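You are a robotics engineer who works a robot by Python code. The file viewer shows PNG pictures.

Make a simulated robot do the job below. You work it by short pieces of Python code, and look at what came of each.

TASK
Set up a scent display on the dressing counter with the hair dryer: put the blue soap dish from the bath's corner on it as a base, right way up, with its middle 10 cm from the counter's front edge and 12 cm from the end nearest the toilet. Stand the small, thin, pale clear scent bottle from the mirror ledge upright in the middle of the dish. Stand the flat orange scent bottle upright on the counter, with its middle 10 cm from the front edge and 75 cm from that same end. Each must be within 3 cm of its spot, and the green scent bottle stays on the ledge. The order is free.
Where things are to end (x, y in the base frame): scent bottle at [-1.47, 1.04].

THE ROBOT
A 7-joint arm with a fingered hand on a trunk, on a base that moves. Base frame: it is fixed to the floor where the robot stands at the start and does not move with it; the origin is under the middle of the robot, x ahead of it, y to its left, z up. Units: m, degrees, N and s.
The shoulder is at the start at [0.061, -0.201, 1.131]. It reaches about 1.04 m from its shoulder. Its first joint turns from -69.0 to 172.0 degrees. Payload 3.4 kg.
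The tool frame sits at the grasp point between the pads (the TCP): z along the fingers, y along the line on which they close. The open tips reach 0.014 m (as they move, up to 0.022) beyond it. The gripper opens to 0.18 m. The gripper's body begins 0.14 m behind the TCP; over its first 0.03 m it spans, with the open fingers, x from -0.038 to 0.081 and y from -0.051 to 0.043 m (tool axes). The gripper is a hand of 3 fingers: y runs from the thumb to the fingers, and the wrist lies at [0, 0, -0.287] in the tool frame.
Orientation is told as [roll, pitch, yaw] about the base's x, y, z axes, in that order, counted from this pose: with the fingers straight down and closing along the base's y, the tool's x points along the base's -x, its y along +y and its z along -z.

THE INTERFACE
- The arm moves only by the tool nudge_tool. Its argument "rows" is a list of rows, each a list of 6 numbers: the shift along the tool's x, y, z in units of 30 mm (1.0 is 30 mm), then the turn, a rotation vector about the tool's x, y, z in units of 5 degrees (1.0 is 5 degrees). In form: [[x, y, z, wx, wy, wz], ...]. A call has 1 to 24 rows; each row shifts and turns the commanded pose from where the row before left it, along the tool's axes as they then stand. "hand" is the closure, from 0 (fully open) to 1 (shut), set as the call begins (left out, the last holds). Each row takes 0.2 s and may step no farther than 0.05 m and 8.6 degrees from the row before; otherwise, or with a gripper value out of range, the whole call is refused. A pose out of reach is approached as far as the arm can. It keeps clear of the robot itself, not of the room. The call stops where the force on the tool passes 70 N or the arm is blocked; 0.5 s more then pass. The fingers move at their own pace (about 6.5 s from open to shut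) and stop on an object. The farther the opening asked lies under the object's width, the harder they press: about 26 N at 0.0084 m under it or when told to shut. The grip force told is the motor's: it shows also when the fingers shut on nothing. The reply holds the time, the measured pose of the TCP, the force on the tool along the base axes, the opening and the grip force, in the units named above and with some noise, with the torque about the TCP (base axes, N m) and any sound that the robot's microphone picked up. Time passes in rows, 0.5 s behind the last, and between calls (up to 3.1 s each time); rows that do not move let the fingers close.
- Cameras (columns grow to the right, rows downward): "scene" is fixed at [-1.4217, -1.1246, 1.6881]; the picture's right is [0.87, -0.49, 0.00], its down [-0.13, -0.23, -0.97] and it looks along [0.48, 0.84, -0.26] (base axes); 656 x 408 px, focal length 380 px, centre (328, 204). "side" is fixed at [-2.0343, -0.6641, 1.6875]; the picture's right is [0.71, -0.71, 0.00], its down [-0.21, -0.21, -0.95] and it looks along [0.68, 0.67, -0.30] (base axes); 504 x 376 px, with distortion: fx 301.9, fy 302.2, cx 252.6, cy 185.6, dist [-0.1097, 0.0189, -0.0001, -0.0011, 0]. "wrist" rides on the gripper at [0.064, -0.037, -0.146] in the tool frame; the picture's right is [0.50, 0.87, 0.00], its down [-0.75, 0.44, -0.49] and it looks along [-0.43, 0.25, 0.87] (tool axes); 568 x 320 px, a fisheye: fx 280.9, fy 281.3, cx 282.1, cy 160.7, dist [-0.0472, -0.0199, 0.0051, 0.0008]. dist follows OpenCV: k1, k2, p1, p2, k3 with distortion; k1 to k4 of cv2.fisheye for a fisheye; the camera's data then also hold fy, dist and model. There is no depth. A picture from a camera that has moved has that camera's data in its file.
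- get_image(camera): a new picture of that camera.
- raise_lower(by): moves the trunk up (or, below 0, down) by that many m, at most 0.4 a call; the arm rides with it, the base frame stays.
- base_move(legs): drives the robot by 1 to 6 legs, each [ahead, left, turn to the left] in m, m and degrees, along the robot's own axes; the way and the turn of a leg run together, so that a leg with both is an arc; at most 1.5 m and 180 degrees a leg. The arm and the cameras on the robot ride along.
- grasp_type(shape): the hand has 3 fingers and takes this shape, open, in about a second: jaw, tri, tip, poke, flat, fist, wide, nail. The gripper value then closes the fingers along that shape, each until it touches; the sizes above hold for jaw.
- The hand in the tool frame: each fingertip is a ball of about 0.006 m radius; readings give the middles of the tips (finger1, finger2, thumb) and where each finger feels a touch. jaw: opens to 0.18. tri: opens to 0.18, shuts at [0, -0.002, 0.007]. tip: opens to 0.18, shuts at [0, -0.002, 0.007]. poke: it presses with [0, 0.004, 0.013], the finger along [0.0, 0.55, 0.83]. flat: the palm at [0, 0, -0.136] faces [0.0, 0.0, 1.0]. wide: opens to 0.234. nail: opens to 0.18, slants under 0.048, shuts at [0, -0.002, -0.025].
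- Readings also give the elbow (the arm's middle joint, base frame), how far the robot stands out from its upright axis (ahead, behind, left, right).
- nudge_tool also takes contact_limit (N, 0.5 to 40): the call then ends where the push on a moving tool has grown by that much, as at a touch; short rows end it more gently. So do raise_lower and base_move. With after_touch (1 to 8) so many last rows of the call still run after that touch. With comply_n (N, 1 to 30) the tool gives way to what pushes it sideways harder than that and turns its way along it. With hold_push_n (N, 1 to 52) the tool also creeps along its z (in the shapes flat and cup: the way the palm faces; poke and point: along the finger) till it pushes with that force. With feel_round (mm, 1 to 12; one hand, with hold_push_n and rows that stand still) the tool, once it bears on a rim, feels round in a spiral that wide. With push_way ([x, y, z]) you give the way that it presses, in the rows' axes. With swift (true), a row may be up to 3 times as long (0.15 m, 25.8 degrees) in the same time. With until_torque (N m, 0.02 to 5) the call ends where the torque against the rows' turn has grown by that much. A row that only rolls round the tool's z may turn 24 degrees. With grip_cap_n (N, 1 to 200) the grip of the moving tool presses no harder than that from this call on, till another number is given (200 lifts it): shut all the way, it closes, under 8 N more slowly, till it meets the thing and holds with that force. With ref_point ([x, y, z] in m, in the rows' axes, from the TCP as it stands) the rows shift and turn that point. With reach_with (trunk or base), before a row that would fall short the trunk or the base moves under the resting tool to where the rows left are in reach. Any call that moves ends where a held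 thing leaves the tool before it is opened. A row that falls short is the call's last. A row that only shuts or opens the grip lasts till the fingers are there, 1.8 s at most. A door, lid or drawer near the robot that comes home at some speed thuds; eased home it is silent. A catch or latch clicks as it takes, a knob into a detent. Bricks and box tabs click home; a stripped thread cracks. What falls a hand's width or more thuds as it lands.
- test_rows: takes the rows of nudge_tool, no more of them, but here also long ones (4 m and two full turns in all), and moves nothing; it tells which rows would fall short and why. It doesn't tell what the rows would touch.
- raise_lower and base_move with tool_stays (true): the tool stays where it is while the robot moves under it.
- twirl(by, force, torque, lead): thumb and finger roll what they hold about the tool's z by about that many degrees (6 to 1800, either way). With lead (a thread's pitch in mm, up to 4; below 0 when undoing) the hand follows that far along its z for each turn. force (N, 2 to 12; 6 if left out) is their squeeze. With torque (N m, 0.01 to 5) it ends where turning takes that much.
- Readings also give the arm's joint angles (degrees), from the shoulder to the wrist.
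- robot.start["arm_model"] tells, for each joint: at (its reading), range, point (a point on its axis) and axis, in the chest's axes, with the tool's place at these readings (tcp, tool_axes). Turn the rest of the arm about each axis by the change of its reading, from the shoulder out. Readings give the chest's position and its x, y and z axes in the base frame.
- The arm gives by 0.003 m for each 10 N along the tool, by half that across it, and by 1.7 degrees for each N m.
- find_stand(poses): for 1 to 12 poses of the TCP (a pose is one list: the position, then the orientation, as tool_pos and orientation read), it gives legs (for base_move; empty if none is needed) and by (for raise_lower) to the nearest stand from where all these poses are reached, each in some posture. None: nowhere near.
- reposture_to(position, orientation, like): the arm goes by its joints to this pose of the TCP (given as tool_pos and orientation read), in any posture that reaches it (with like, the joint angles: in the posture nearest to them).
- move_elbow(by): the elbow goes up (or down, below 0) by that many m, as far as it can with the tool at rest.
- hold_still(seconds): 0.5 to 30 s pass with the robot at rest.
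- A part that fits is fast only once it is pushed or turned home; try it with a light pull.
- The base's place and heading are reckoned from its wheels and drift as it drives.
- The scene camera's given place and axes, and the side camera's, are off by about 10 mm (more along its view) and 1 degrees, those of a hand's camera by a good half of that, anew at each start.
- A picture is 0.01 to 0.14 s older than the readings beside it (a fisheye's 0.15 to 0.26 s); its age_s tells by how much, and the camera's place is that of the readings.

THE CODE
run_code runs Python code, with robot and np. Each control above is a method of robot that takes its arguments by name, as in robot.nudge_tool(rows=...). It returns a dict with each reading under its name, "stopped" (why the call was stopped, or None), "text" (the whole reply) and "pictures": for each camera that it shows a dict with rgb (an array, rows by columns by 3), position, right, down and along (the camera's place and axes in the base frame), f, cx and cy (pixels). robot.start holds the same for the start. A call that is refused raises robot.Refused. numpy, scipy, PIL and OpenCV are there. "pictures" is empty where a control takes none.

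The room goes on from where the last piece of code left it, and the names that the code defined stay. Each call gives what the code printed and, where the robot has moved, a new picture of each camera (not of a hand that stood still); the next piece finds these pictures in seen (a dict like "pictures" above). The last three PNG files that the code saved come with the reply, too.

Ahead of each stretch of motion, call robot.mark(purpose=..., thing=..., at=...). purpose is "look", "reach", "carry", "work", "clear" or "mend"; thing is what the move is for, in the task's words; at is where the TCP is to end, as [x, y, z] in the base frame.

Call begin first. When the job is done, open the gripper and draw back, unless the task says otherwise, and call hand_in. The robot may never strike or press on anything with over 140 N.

Request:
begin()

```text
The code runs in /workdir/runs/start0.
time_s: 0.0
tool_pos: [0.3308, -0.1432, 1.301]
orientation: [0.1, 0.0, 0.0]
ft_force: [-0.3, 0.0, 0.3]
moment: [0.02, -0.01, -0.02]
gripper_width: 0.18
grasp_force: 0.1
shape: jaw
fingertips: [[0.0826, 0.0482, 0.0071], [-0.0832, 0.0474, 0.0067], [-0.0005, -0.0967, 0.0063]]
joint angles: [4.0, 147.1, 44.2, 93.6, -27.1, 106.2, 130.0]
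elbow: [0.1094, -0.3927, 1.4644]
trunk travel left (down, up): [-0.24, 0.303]
robot x, y, heading: [0.0009, 0.0043, -0.1]
stands out: [0.428, 0.289, 0.267, 0.483]
chest position: [0.044, -0.0045, 1.1325]
chest axes: [[0.9904, 0.0005, -0.1385], [0.0, 1.0, 0.0038], [0.1385, -0.0038, 0.9904]]
at 0 s; pictures: scene, wrist, side
```

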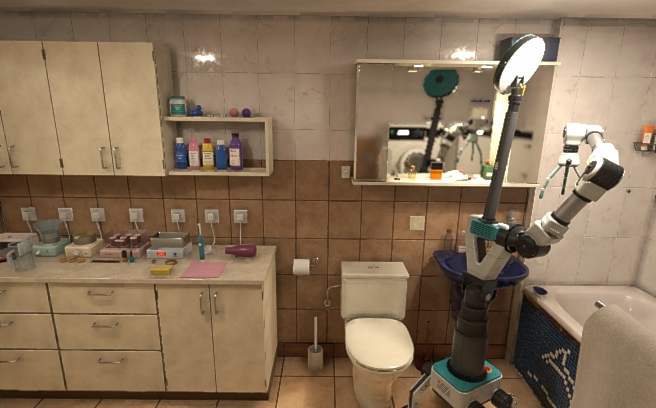

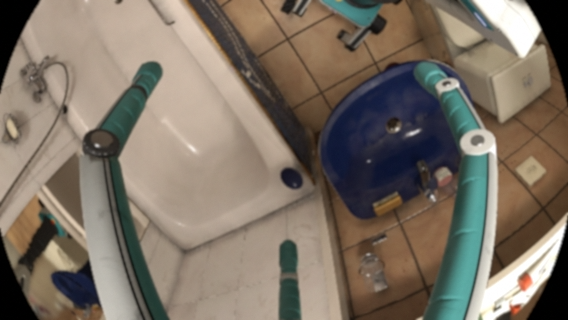

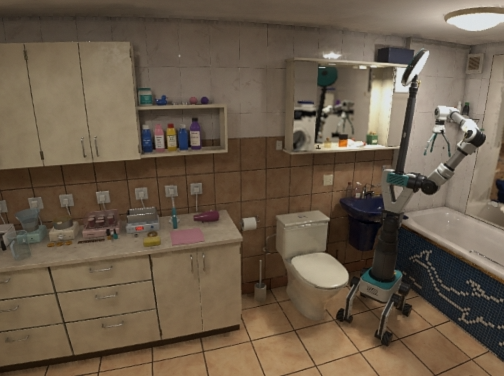

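```python
import cv2, os, json
from PIL import Image
s=robot.start
print(s.keys())
for k,v in s.items():
    if k not in('pictures','text'): print(k,v)
for c,p in s['pictures'].items():
    print(c,{k:(v if k!='rgb' else v.shape) for k,v in p.items()})
def save(rgb,name,box=None,sc=3):
    im=np.asarray(rgb)
    if box is not None:
        x0,y0,x1,y1=box; im=im[y0:y1,x0:x1]
    im=cv2.resize(im,None,fx=sc,fy=sc,interpolation=cv2.INTER_CUBIC)
    Image.fromarray(im).save(name)
save(s['pictures']['scene']['rgb'],'scene0.png',sc=3)
save(s['pictures']['side']['rgb'],'side0.png',sc=3)
save(s['pictures']['wrist']['rgb'],'wrist0.png',sc=3)
```

```text
dict_keys(['stopped', 'text', 'time_s', 'tool_pos', 'orientation', 'ft_force', 'moment', 'gripper_width', 'grasp_force', 'shape', 'fingertips', 'joint angles', 'elbow', 'trunk travel left (down, up)', 'robot x, y, heading', 'stands out', 'chest position', 'chest axes', 'pictures', 'arm_model'])
stopped None
time_s 0.0
tool_pos [0.3308, -0.1432, 1.301]
orientation [0.1, 0.0, 0.0]
ft_force [-0.3, 0.0, 0.3]
moment [0.02, -0.01, -0.02]
gripper_width 0.18
grasp_force 0.1
shape jaw
fingertips [[0.0826, 0.0482, 0.0071], [-0.0832, 0.0474, 0.0067], [-0.0005, -0.0967, 0.0063]]
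joint angles [4.0, 147.1, 44.2, 93.6, -27.1, 106.2, 130.0]
elbow [0.1094, -0.3927, 1.4644]
trunk travel left (down, up) [-0.24, 0.303]
robot x, y, heading [0.0009, 0.0043, -0.1]
stands out [0.428, 0.289, 0.267, 0.483]
chest position [0.044, -0.0045, 1.1325]
chest axes [[0.9904, 0.0005, -0.1385], [0.0, 1.0, 0.0038], [0.1385, -0.0038, 0.9904]]
arm_model {'at': [4.04, 147.12, 44.21, 93.56, -27.06, 106.16, 130.01], 'range': [[-66.0, 170.0], [-23.0, 147.0], [-147.0, 147.0], [2.0, 144.0], [-164.0, 164.0], [-115.0, 115.0], [-172.0, 172.0]], 'point': [[0.0173, -0.1217, 0.0008], [0.0173, -0.1966, 0.0011], [0.0102, -0.259, 0.098], [0.0158, -0.3855, 0.3379], [0.0937, -0.3312, 0.4082], [0.2182, -0.1308, 0.4923], [0.2259, -0.1312, 0.4379]], 'axis': [[-0.0005, -1.0, 0.0038], [-0.9974, 0.0003, -0.0726], [-0.0613, -0.5397, 0.8396], [-0.7234, 0.6036, 0.3352], [0.6902, 0.6193, 0.3744], [-0.6359, 0.766, -0.0947], [0.1398, -0.0065, -0.9902]], 'slides': [False, False, False, False, False, False, False], 'tcp': [0.2583, -0.1327, 0.208], 'tool_axes': [[-0.9902, 0.0, -0.1398], [0.0009, 1.0, -0.0064], [0.1398, -0.0065, -0.9902]]}
scene {'position': array([-1.4217, -1.1246,  1.6881]), 'right': array([ 0.8701, -0.493 ,  0.    ]), 'down': array([-0.1285, -0.2267, -0.9655]), 'along': array([ 0.4759,  0.84  , -0.2606]), 'f': 379.5, 'cx': 328.0, 'cy': 204.0, 'age_s': 0.064, 'rgb': (408, 656, 3)}
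wrist {'position': array([ 0.2662, -0.1794,  1.445 ]), 'right': array([-5.010e-01,  8.654e-01,  8.000e-04]), 'down': array([0.7532, 0.4355, 0.4929]), 'along': array([ 0.4262,  0.2475, -0.8701]), 'f': 280.9, 'cx': 282.1, 'cy': 160.7, 'fy': 281.3, 'dist': array([-0.0472, -0.0199,  0.0051,  0.0008]), 'model': 'fisheye', 'age_s': 0.213, 'rgb': (320, 568, 3)}
side {'position': array([-2.0343, -0.6641,  1.6875]), 'right': array([ 0.7069, -0.7074,  0.    ]), 'down': array([-0.2112, -0.211 , -0.9544]), 'along': array([ 0.6751,  0.6746, -0.2985]), 'f': 301.9, 'cx': 252.6, 'cy': 185.6, 'fy': 302.2, 'dist': array([-1.097e-01,  1.890e-02, -1.000e-04, -1.100e-03,  0.000e+00]), 'model': 'radial', 'age_s': 0.097, 'rgb': (376, 504, 3)}
at 0 s; pictures: scene0.png, side0.png, wrist0.png
```

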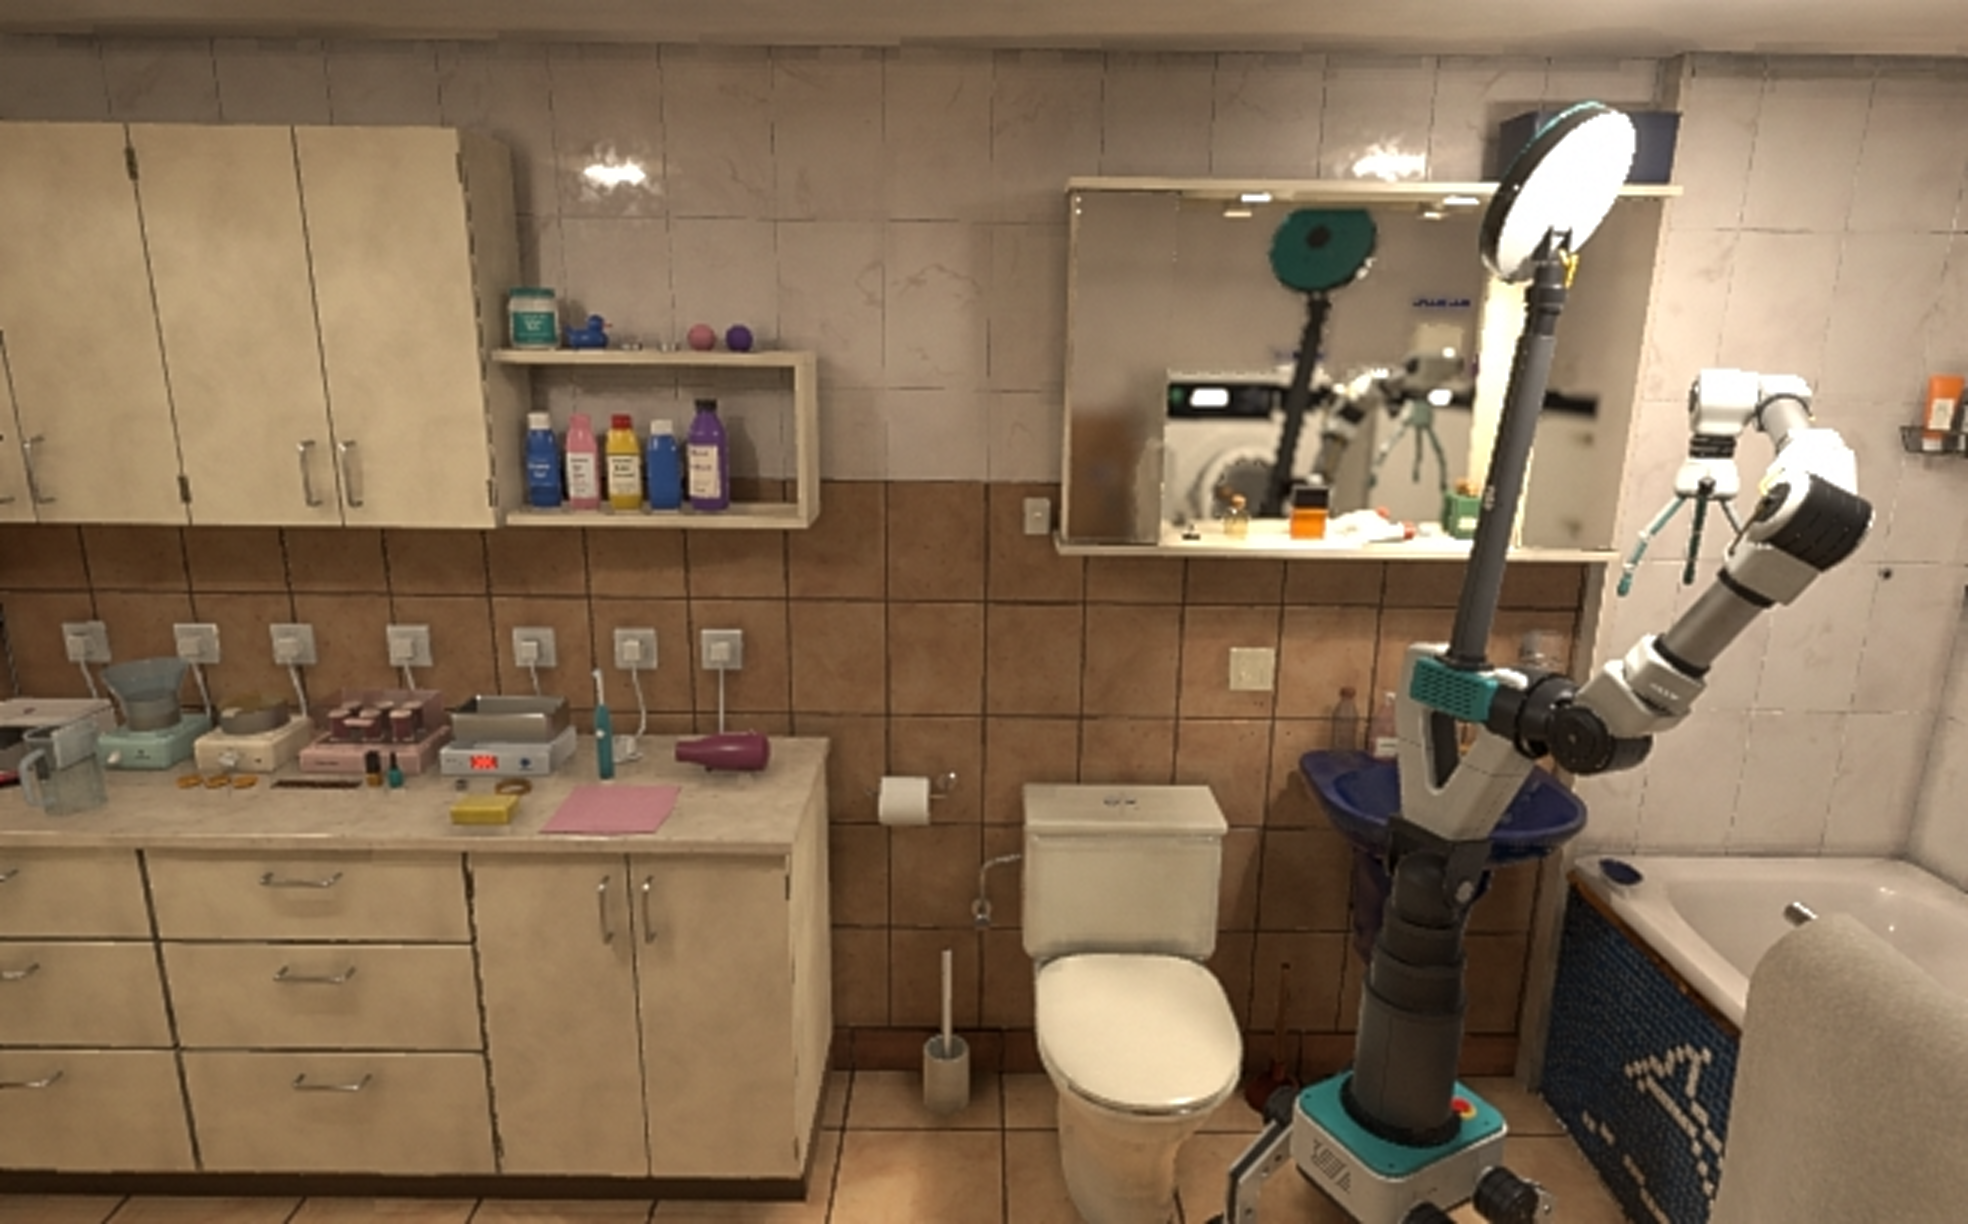

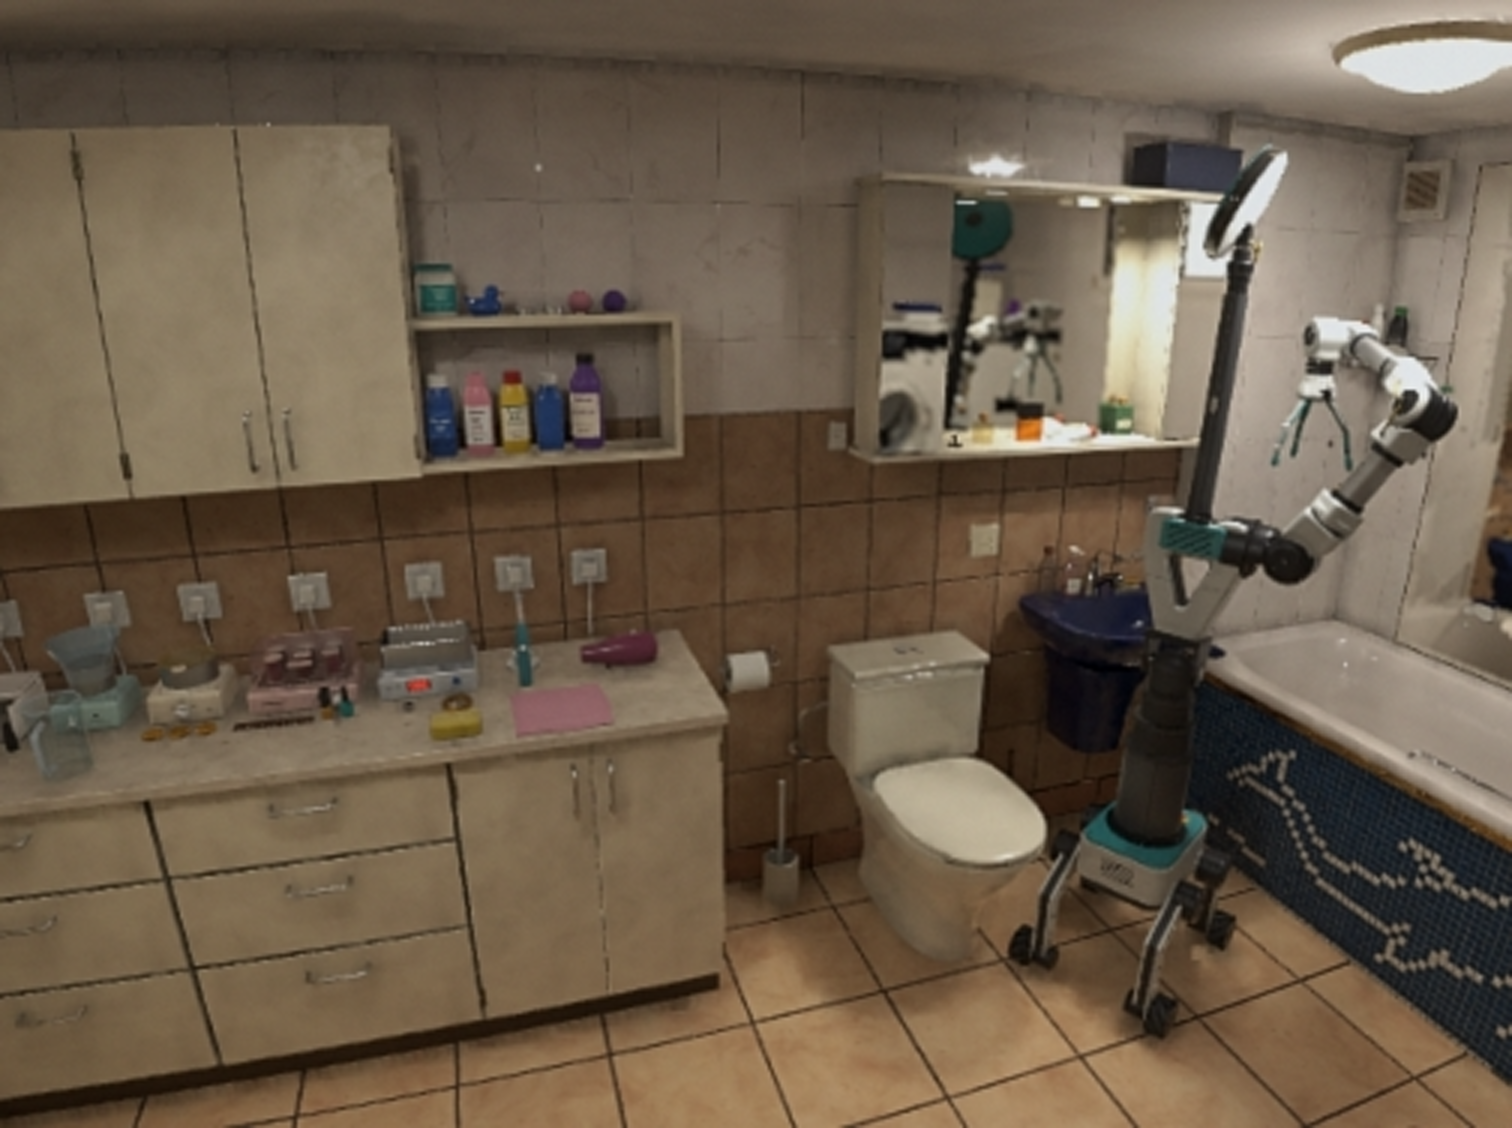

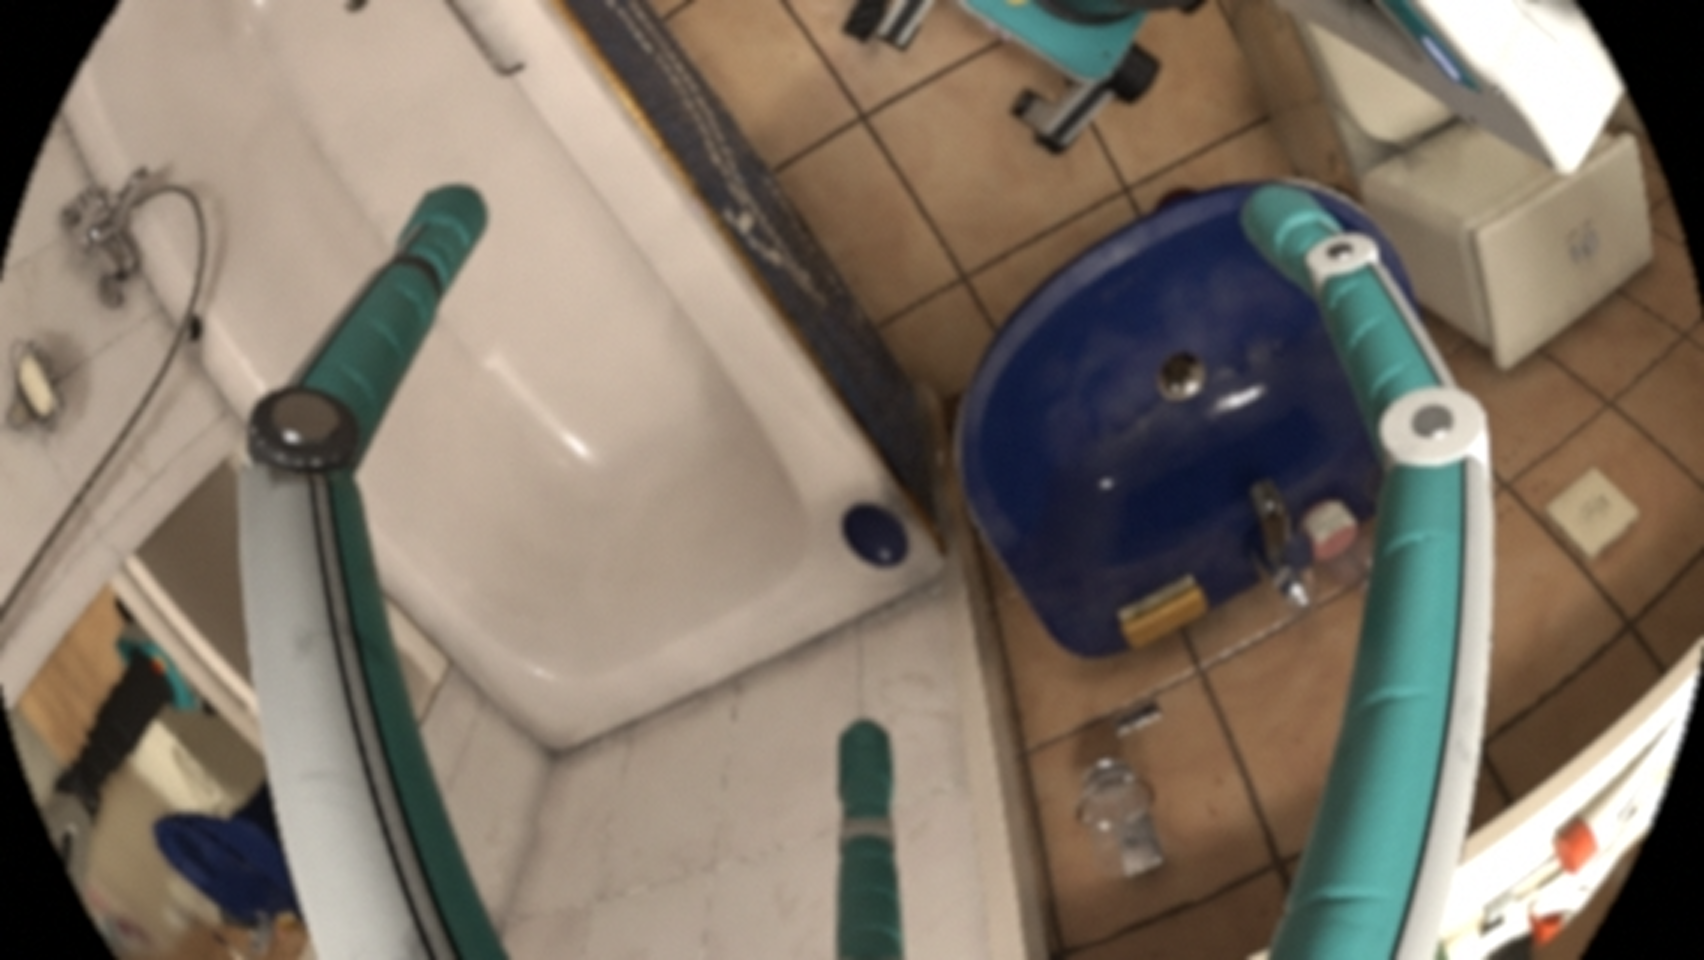

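```python
from scipy.spatial.transform import Rotation as Rot
from scipy.optimize import least_squares
def camR(p): return np.array([p['right'],p['down'],p['along']]).T
def ortho(R):
    U,_,Vt=np.linalg.svd(R); return U@Vt
def ray(p,uv):
    uv=np.array(uv,float); fx=p['f']; fy=p.get('fy',fx)
    x=(uv[0]-p['cx'])/fx; y=(uv[1]-p['cy'])/fy
    m=p.get('model')
    if m=='fisheye':
        k=p['dist']; rd=np.hypot(x,y); th=rd
        for _ in range(30):
            f=th*(1+k[0]*th**2+k[1]*th**4+k[2]*th**6+k[3]*th**8)-rd
            df=1+3*k[0]*th**2+5*k[1]*th**4+7*k[2]*th**6+9*k[3]*th**8
            th-=f/df
        d=np.array([np.sin(th)*x/max(rd,1e-9),np.sin(th)*y/max(rd,1e-9),np.cos(th)])
    elif m=='radial':
        K=np.array([[fx,0,p['cx']],[0,fy,p['cy']],[0,0,1]])
        q=cv2.undistortPointsIter(uv.reshape(1,1,2),K,np.array(p['dist']),None,None,(cv2.TERM_CRITERIA_COUNT,50,1e-9)).ravel()
        d=np.array([q[0],q[1],1])
    else: d=np.array([x,y,1])
    d=camR(p)@d
    return np.array(p['position']),d/np.linalg.norm(d)
def proj(p,X):
    X=np.atleast_2d(np.array(X,float)); c=(X-p['position'])@camR(p)
    fx=p['f']; fy=p.get('fy',fx); m=p.get('model')
    if m=='fisheye':
        k=p['dist']; r=np.hypot(c[:,0],c[:,1]); th=np.arctan2(r,c[:,2])
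        rd=th*(1+k[0]*th**2+k[1]*th**4+k[2]*th**6+k[3]*th**8)
        x=rd*c[:,0]/np.maximum(r,1e-9); y=rd*c[:,1]/np.maximum(r,1e-9)
    else:
        x=c[:,0]/c[:,2]; y=c[:,1]/c[:,2]
        if m=='radial':
            k1,k2,p1,p2,k3=p['dist']; r2=x*x+y*y; g=1+k1*r2+k2*r2**2+k3*r2**3
            x,y=x*g+2*p1*x*y+p2*(r2+2*x*x), y*g+p1*(r2+2*y*y)+2*p2*x*y
    o=np.stack([fx*x+p['cx'],fy*y+p['cy']],1)
    return o[0] if len(o)==1 else o
def tri(*obs):
    A=np.zeros((3,3)); b=np.zeros(3); rs=[ray(p,uv) for p,uv in obs]
    for o,d in rs:
        M=np.eye(3)-np.outer(d,d); A+=M; b+=M@o
    X=np.linalg.solve(A,b)
    return X,[round(float(np.linalg.norm(np.cross(X-o,d))),4) for o,d in rs]
def onz(p,uv,z):
    o,d=ray(p,uv); return o+d*(z-o[2])/d[2]
def avg(cam,n=8):
    ps=[robot.get_image(camera=cam)['pictures'][cam] for _ in range(n)]
    p=dict(ps[-1]); p['rgb']=np.mean([q['rgb'].astype(float) for q in ps],0).round().astype(np.uint8)
    if cam=='wrist':
        for k in('position','right','down','along'): p[k]=np.mean([q[k] for q in ps],0)
    return p
np.set_printoptions(precision=4,suppress=True,linewidth=160)
def zoom(p,name,box,sc=8,pts=None,grid=10,gamma=1.0,lines=None):
    rgb=p['rgb'] if isinstance(p,dict) else p
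    x0,y0,x1,y1=box; im=rgb[y0:y1,x0:x1]
    if gamma!=1: im=(255*(im/255.)**gamma).astype(np.uint8)
    im=np.ascontiguousarray(cv2.resize(im,None,fx=sc,fy=sc,interpolation=cv2.INTER_CUBIC))
    f=lambda u,v:(int(round((u-x0+.5)*sc-.5)),int(round((v-y0+.5)*sc-.5)))
    if grid:
        for u in range((x0//grid+1)*grid,x1,grid):
            a=f(u,y0); cv2.line(im,(a[0],0),(a[0],8),(255,255,0),1); cv2.putText(im,str(u),(a[0]-14,22),0,0.42,(255,255,0),1)
            for v in range((y0//grid+1)*grid,y1,grid): cv2.circle(im,f(u,v),1,(0,255,255),-1)
        for v in range((y0//grid+1)*grid,y1,grid):
            a=f(x0,v); cv2.line(im,(0,a[1]),(8,a[1]),(255,255,0),1); cv2.putText(im,str(v),(10,a[1]+4),0,0.42,(255,255,0),1)
    if pts is not None:
        for q in np.atleast_2d(pts): cv2.drawMarker(im,f(*q),(255,0,0),cv2.MARKER_CROSS,9,1)
    if lines is not None:
        for L in lines: cv2.polylines(im,[np.array([f(*q) for q in L],np.int32)],False,(0,255,0),1,cv2.LINE_AA)
    Image.fromarray(im).save(name)
S0=avg('scene'); D0=avg('side'); W0=avg('wrist')
print(robot.get_image(camera='scene')['text'])
zoom(S0,'a.png',(345,140,545,200),8)
zoom(D0,'b.png',(280,115,405,160),12)
zoom(W0,'c.png',(255,145,335,205),14)
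```

```text
taken
at 0 s; pictures: a.png, b.png, c.png
```

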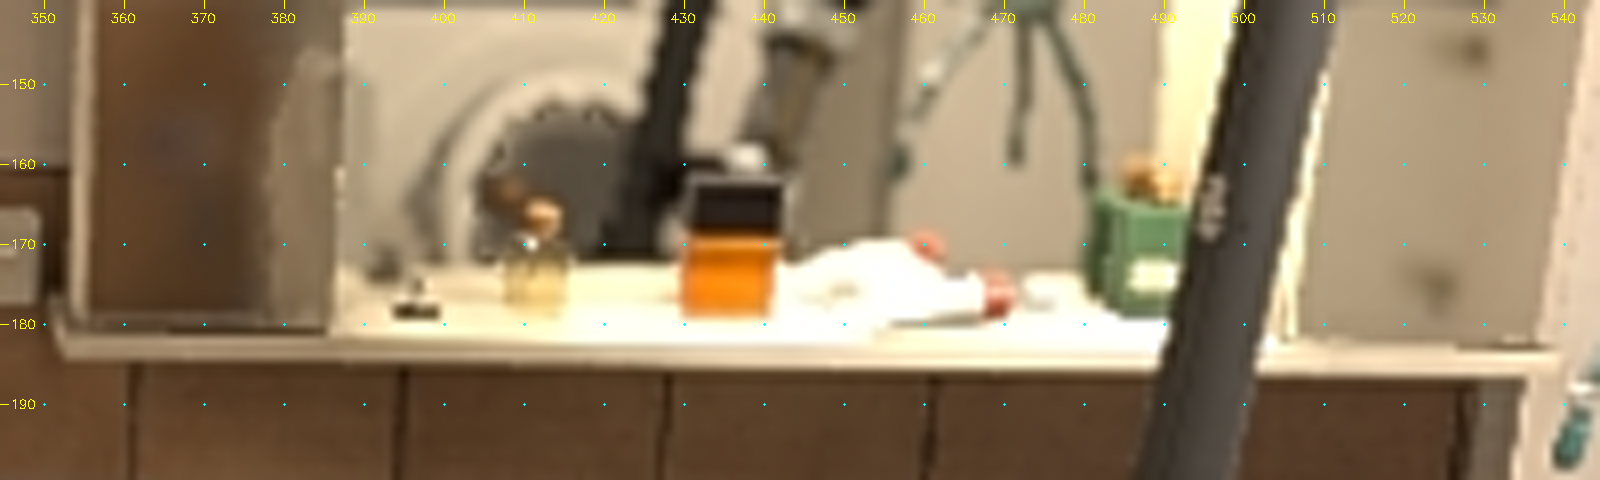

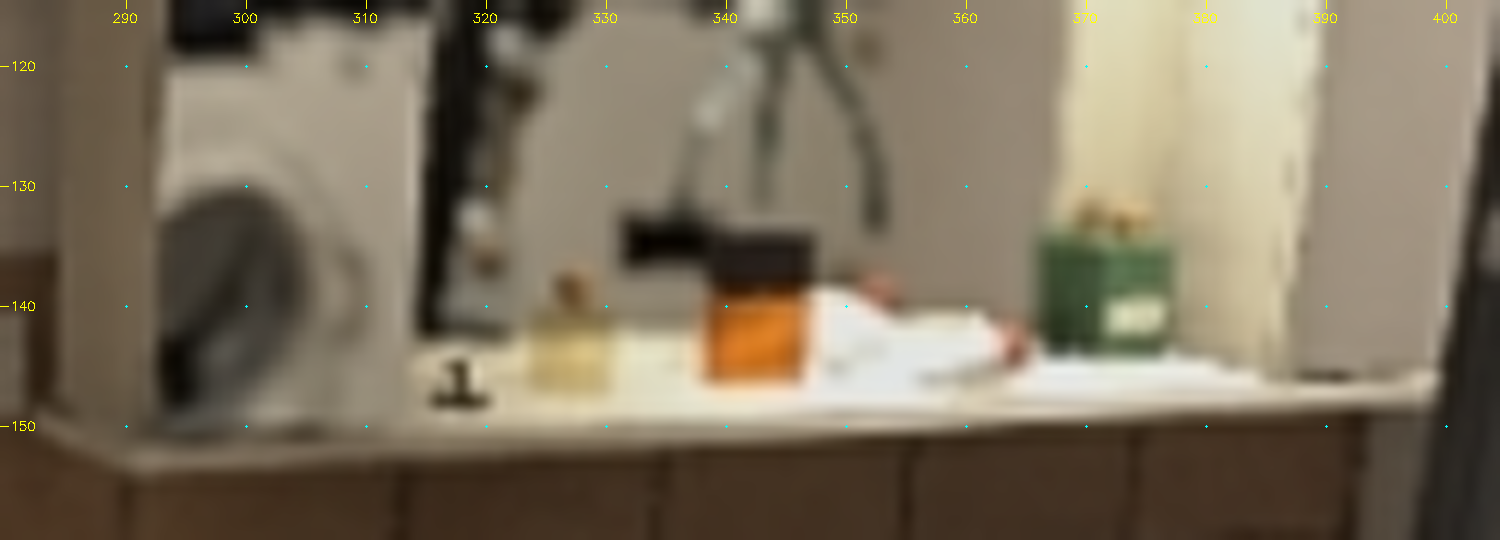

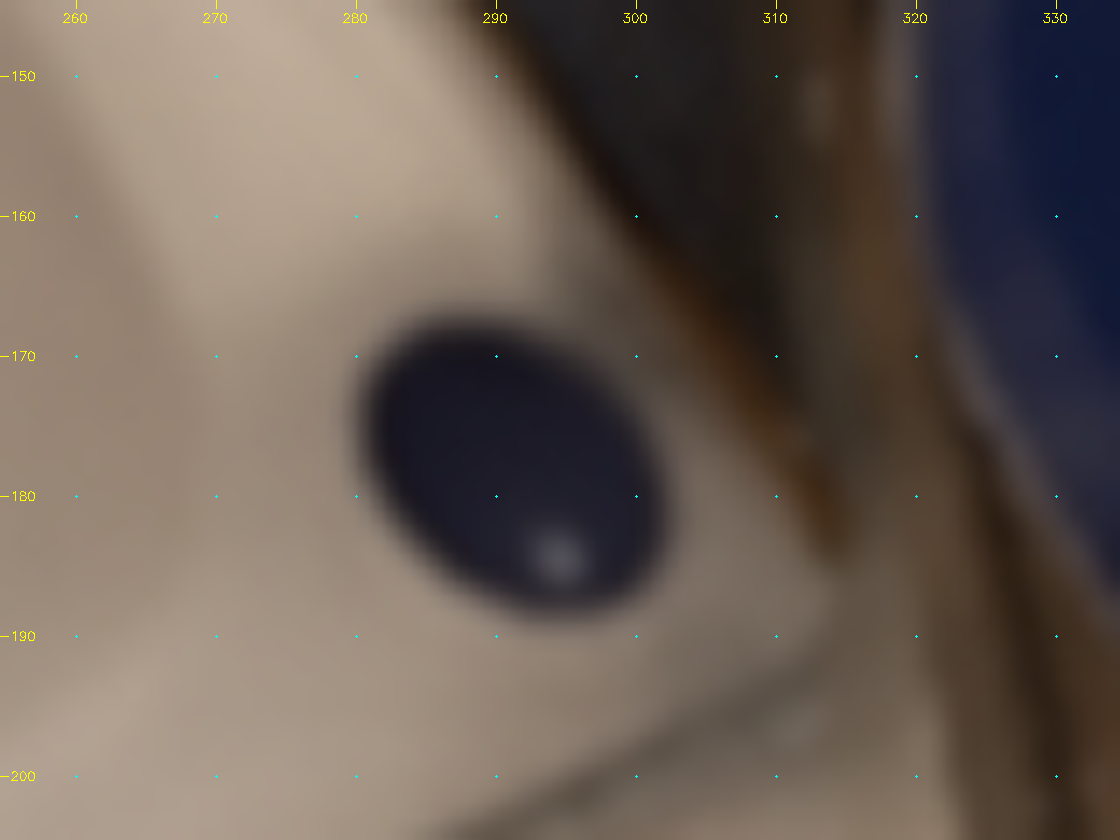

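```python
zoom(S0,'a.png',(100,195,330,310),7)
zoom(D0,'b.png',(90,175,270,275),9)
zoom(S0,'c.png',(500,260,600,330),14)
```

```text
at 0 s; pictures: a.png, b.png, c.png
```

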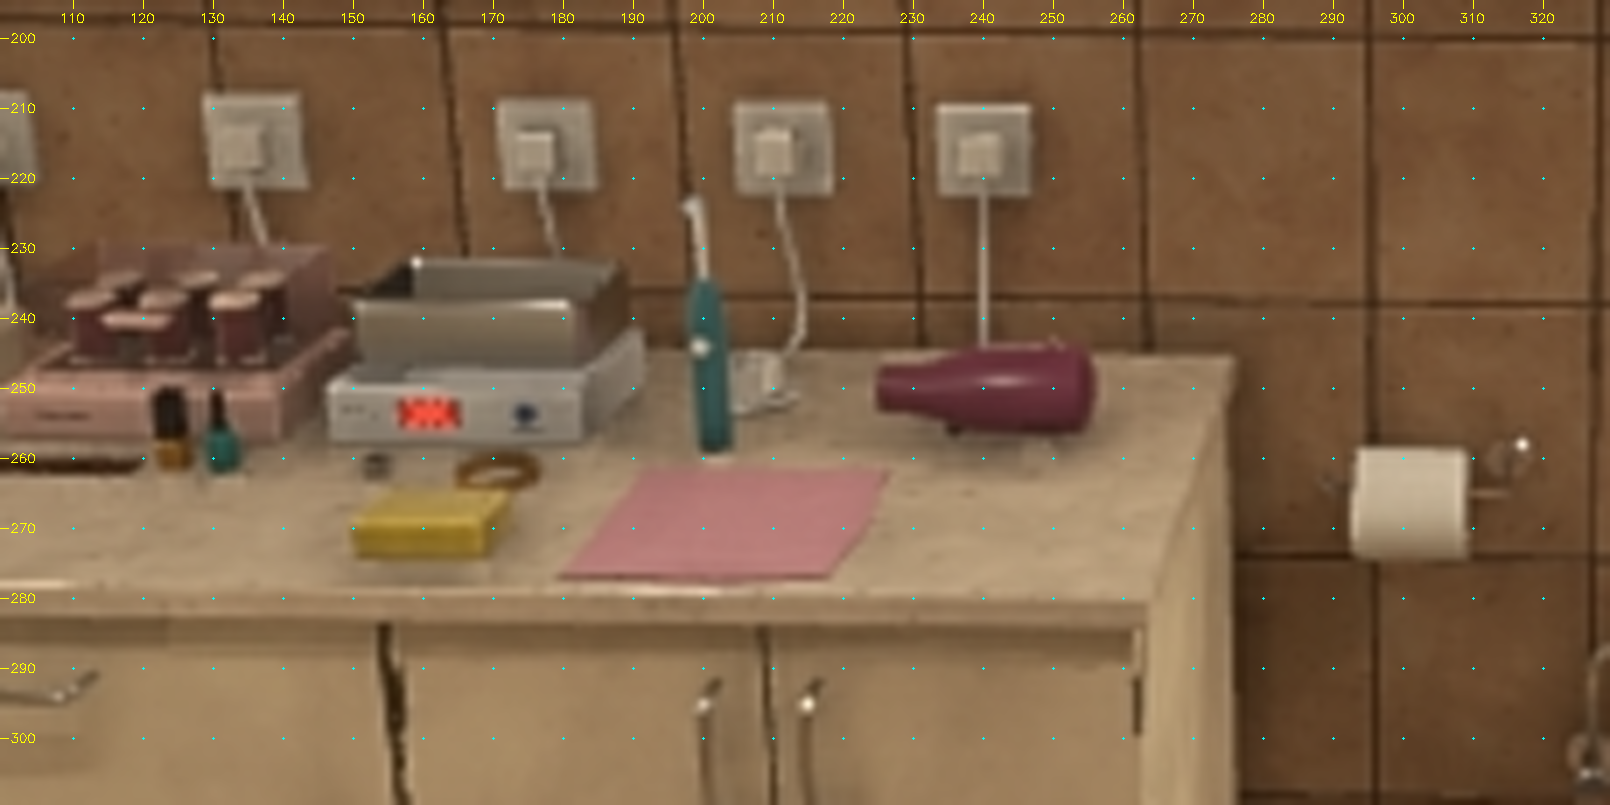

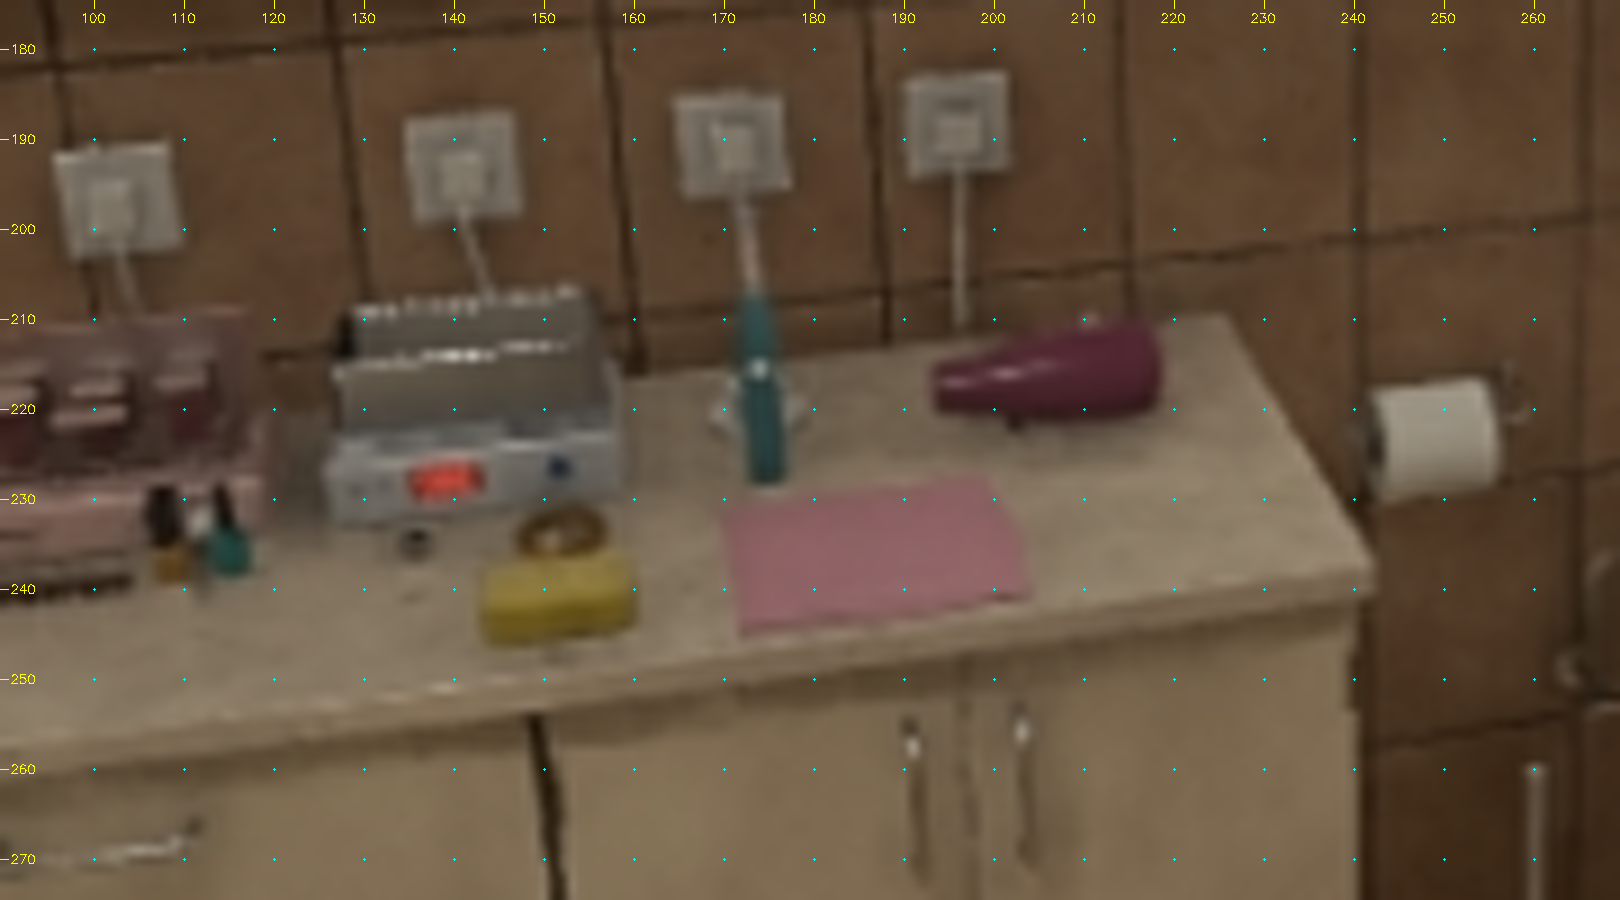

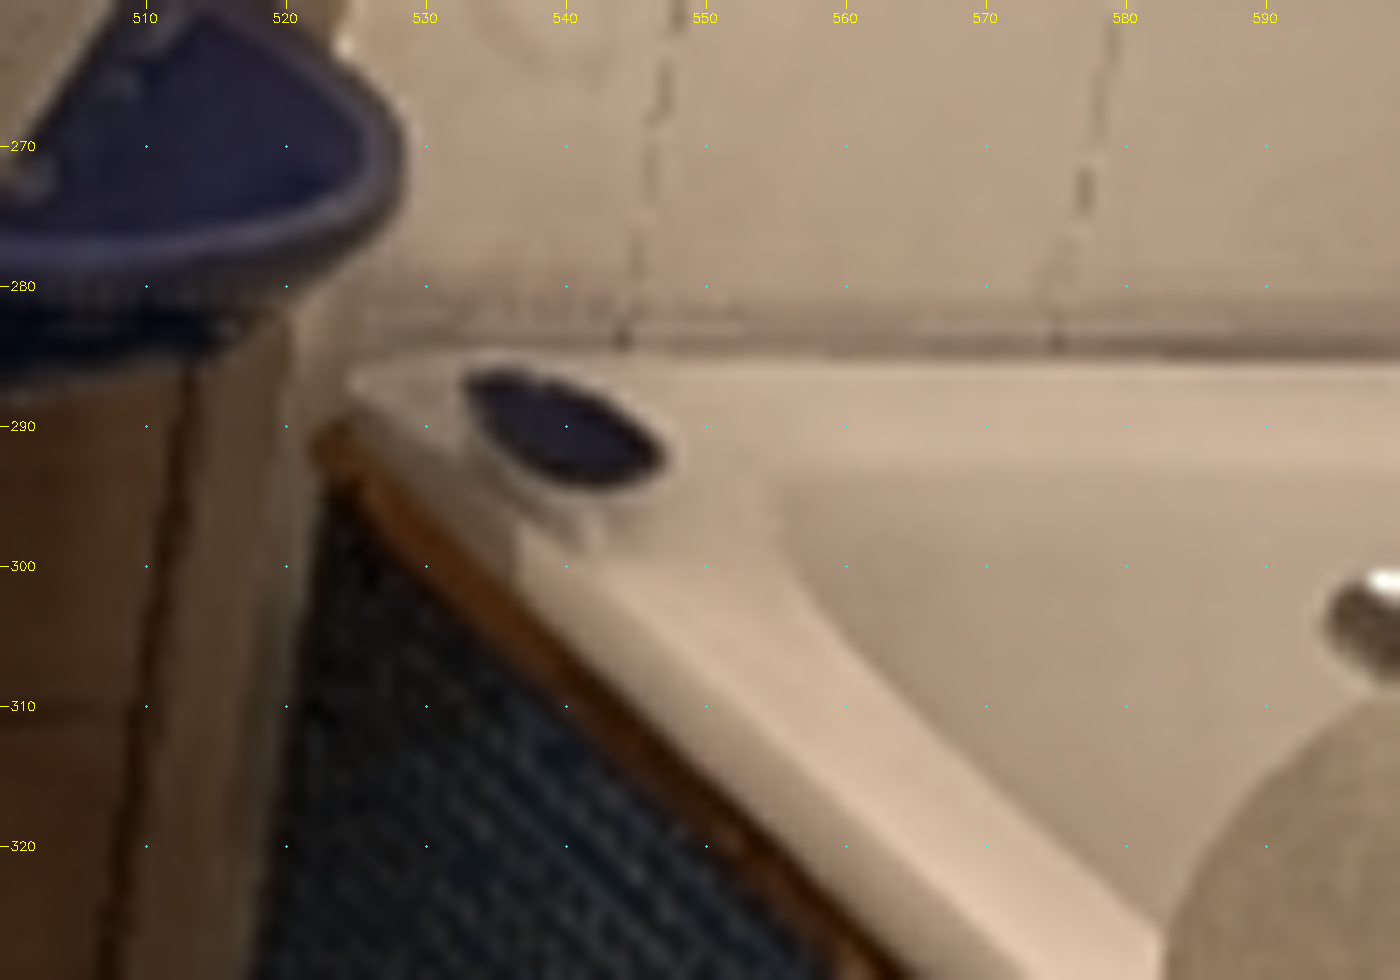

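```python
P={'cnt_FR':((263.5,280.5),(242,237)),'cnt_BR':((276,245.5),(225.5,209.5)),'pinkFL':((179,277),(171.8,245)),'pinkFR':((218,277),(204.2,240.8)),
'pinkBR':((226.8,261.7),(199,227.5)),'disp':((160.8,253.5),(139,228)),'sock':((240,216),(196,188.5)),'orangeBot':((435.2,179),(342.3,146.4)),'orTop':((436.5,162.3),(343,134)),
'palecap':((412.2,166.5),(327,138.5)),'paleBot':((411.3,178.3),(327,147.3)),'ledgeFL':((352.7,181.5),(291,152)),'red':((469,176.3),(364,143.2))}
for k,(a,b) in P.items(): print(k,*tri((S0,a),(D0,b)))
print('dish',tri((S0,(539.8,290)),(W0,(291.3,178))))
zoom(S0,'a.png',(500,110,640,230),9)
zoom(D0,'b.png',(390,95,504,230),9)
zoom(W0,'c.png',(0,0,568,320),3,grid=20)
```

```text
cnt_FR [-0.8069  0.6618  0.7637] [0.0016, 0.0016]
cnt_BR [-0.5389  1.1496  0.7459] [0.0011, 0.0011]
pinkFL [-1.2002  0.8906  0.7731] [0.0062, 0.0062]
pinkFR [-1.0154  0.7985  0.7688] [0.0051, 0.0051]
pinkBR [-0.9138  0.9993  0.7609] [0.0036, 0.0036]
disp [-1.2483  1.2539  0.785 ] [0.0082, 0.0082]
sock [-0.7401  1.2662  0.9517] [0.0014, 0.0014]
orangeBot [0.3404 0.6037 1.2255] [0.0128, 0.0128]
orTop [0.3478 0.6105 1.3314] [0.0134, 0.0134]
palecap [0.2212 0.6909 1.2997] [0.0097, 0.0097]
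paleBot [0.2058 0.6759 1.2276] [0.0097, 0.0097]
ledgeFL [-0.1797  0.7641  1.2283] [0.0077, 0.0077]
red [0.5048 0.4813 1.2493] [0.0142, 0.0142]
dish (array([0.7581, 0.1107, 0.5625]), [0.0306, 0.0306])
at 0 s; pictures: a.png, b.png, c.png
```

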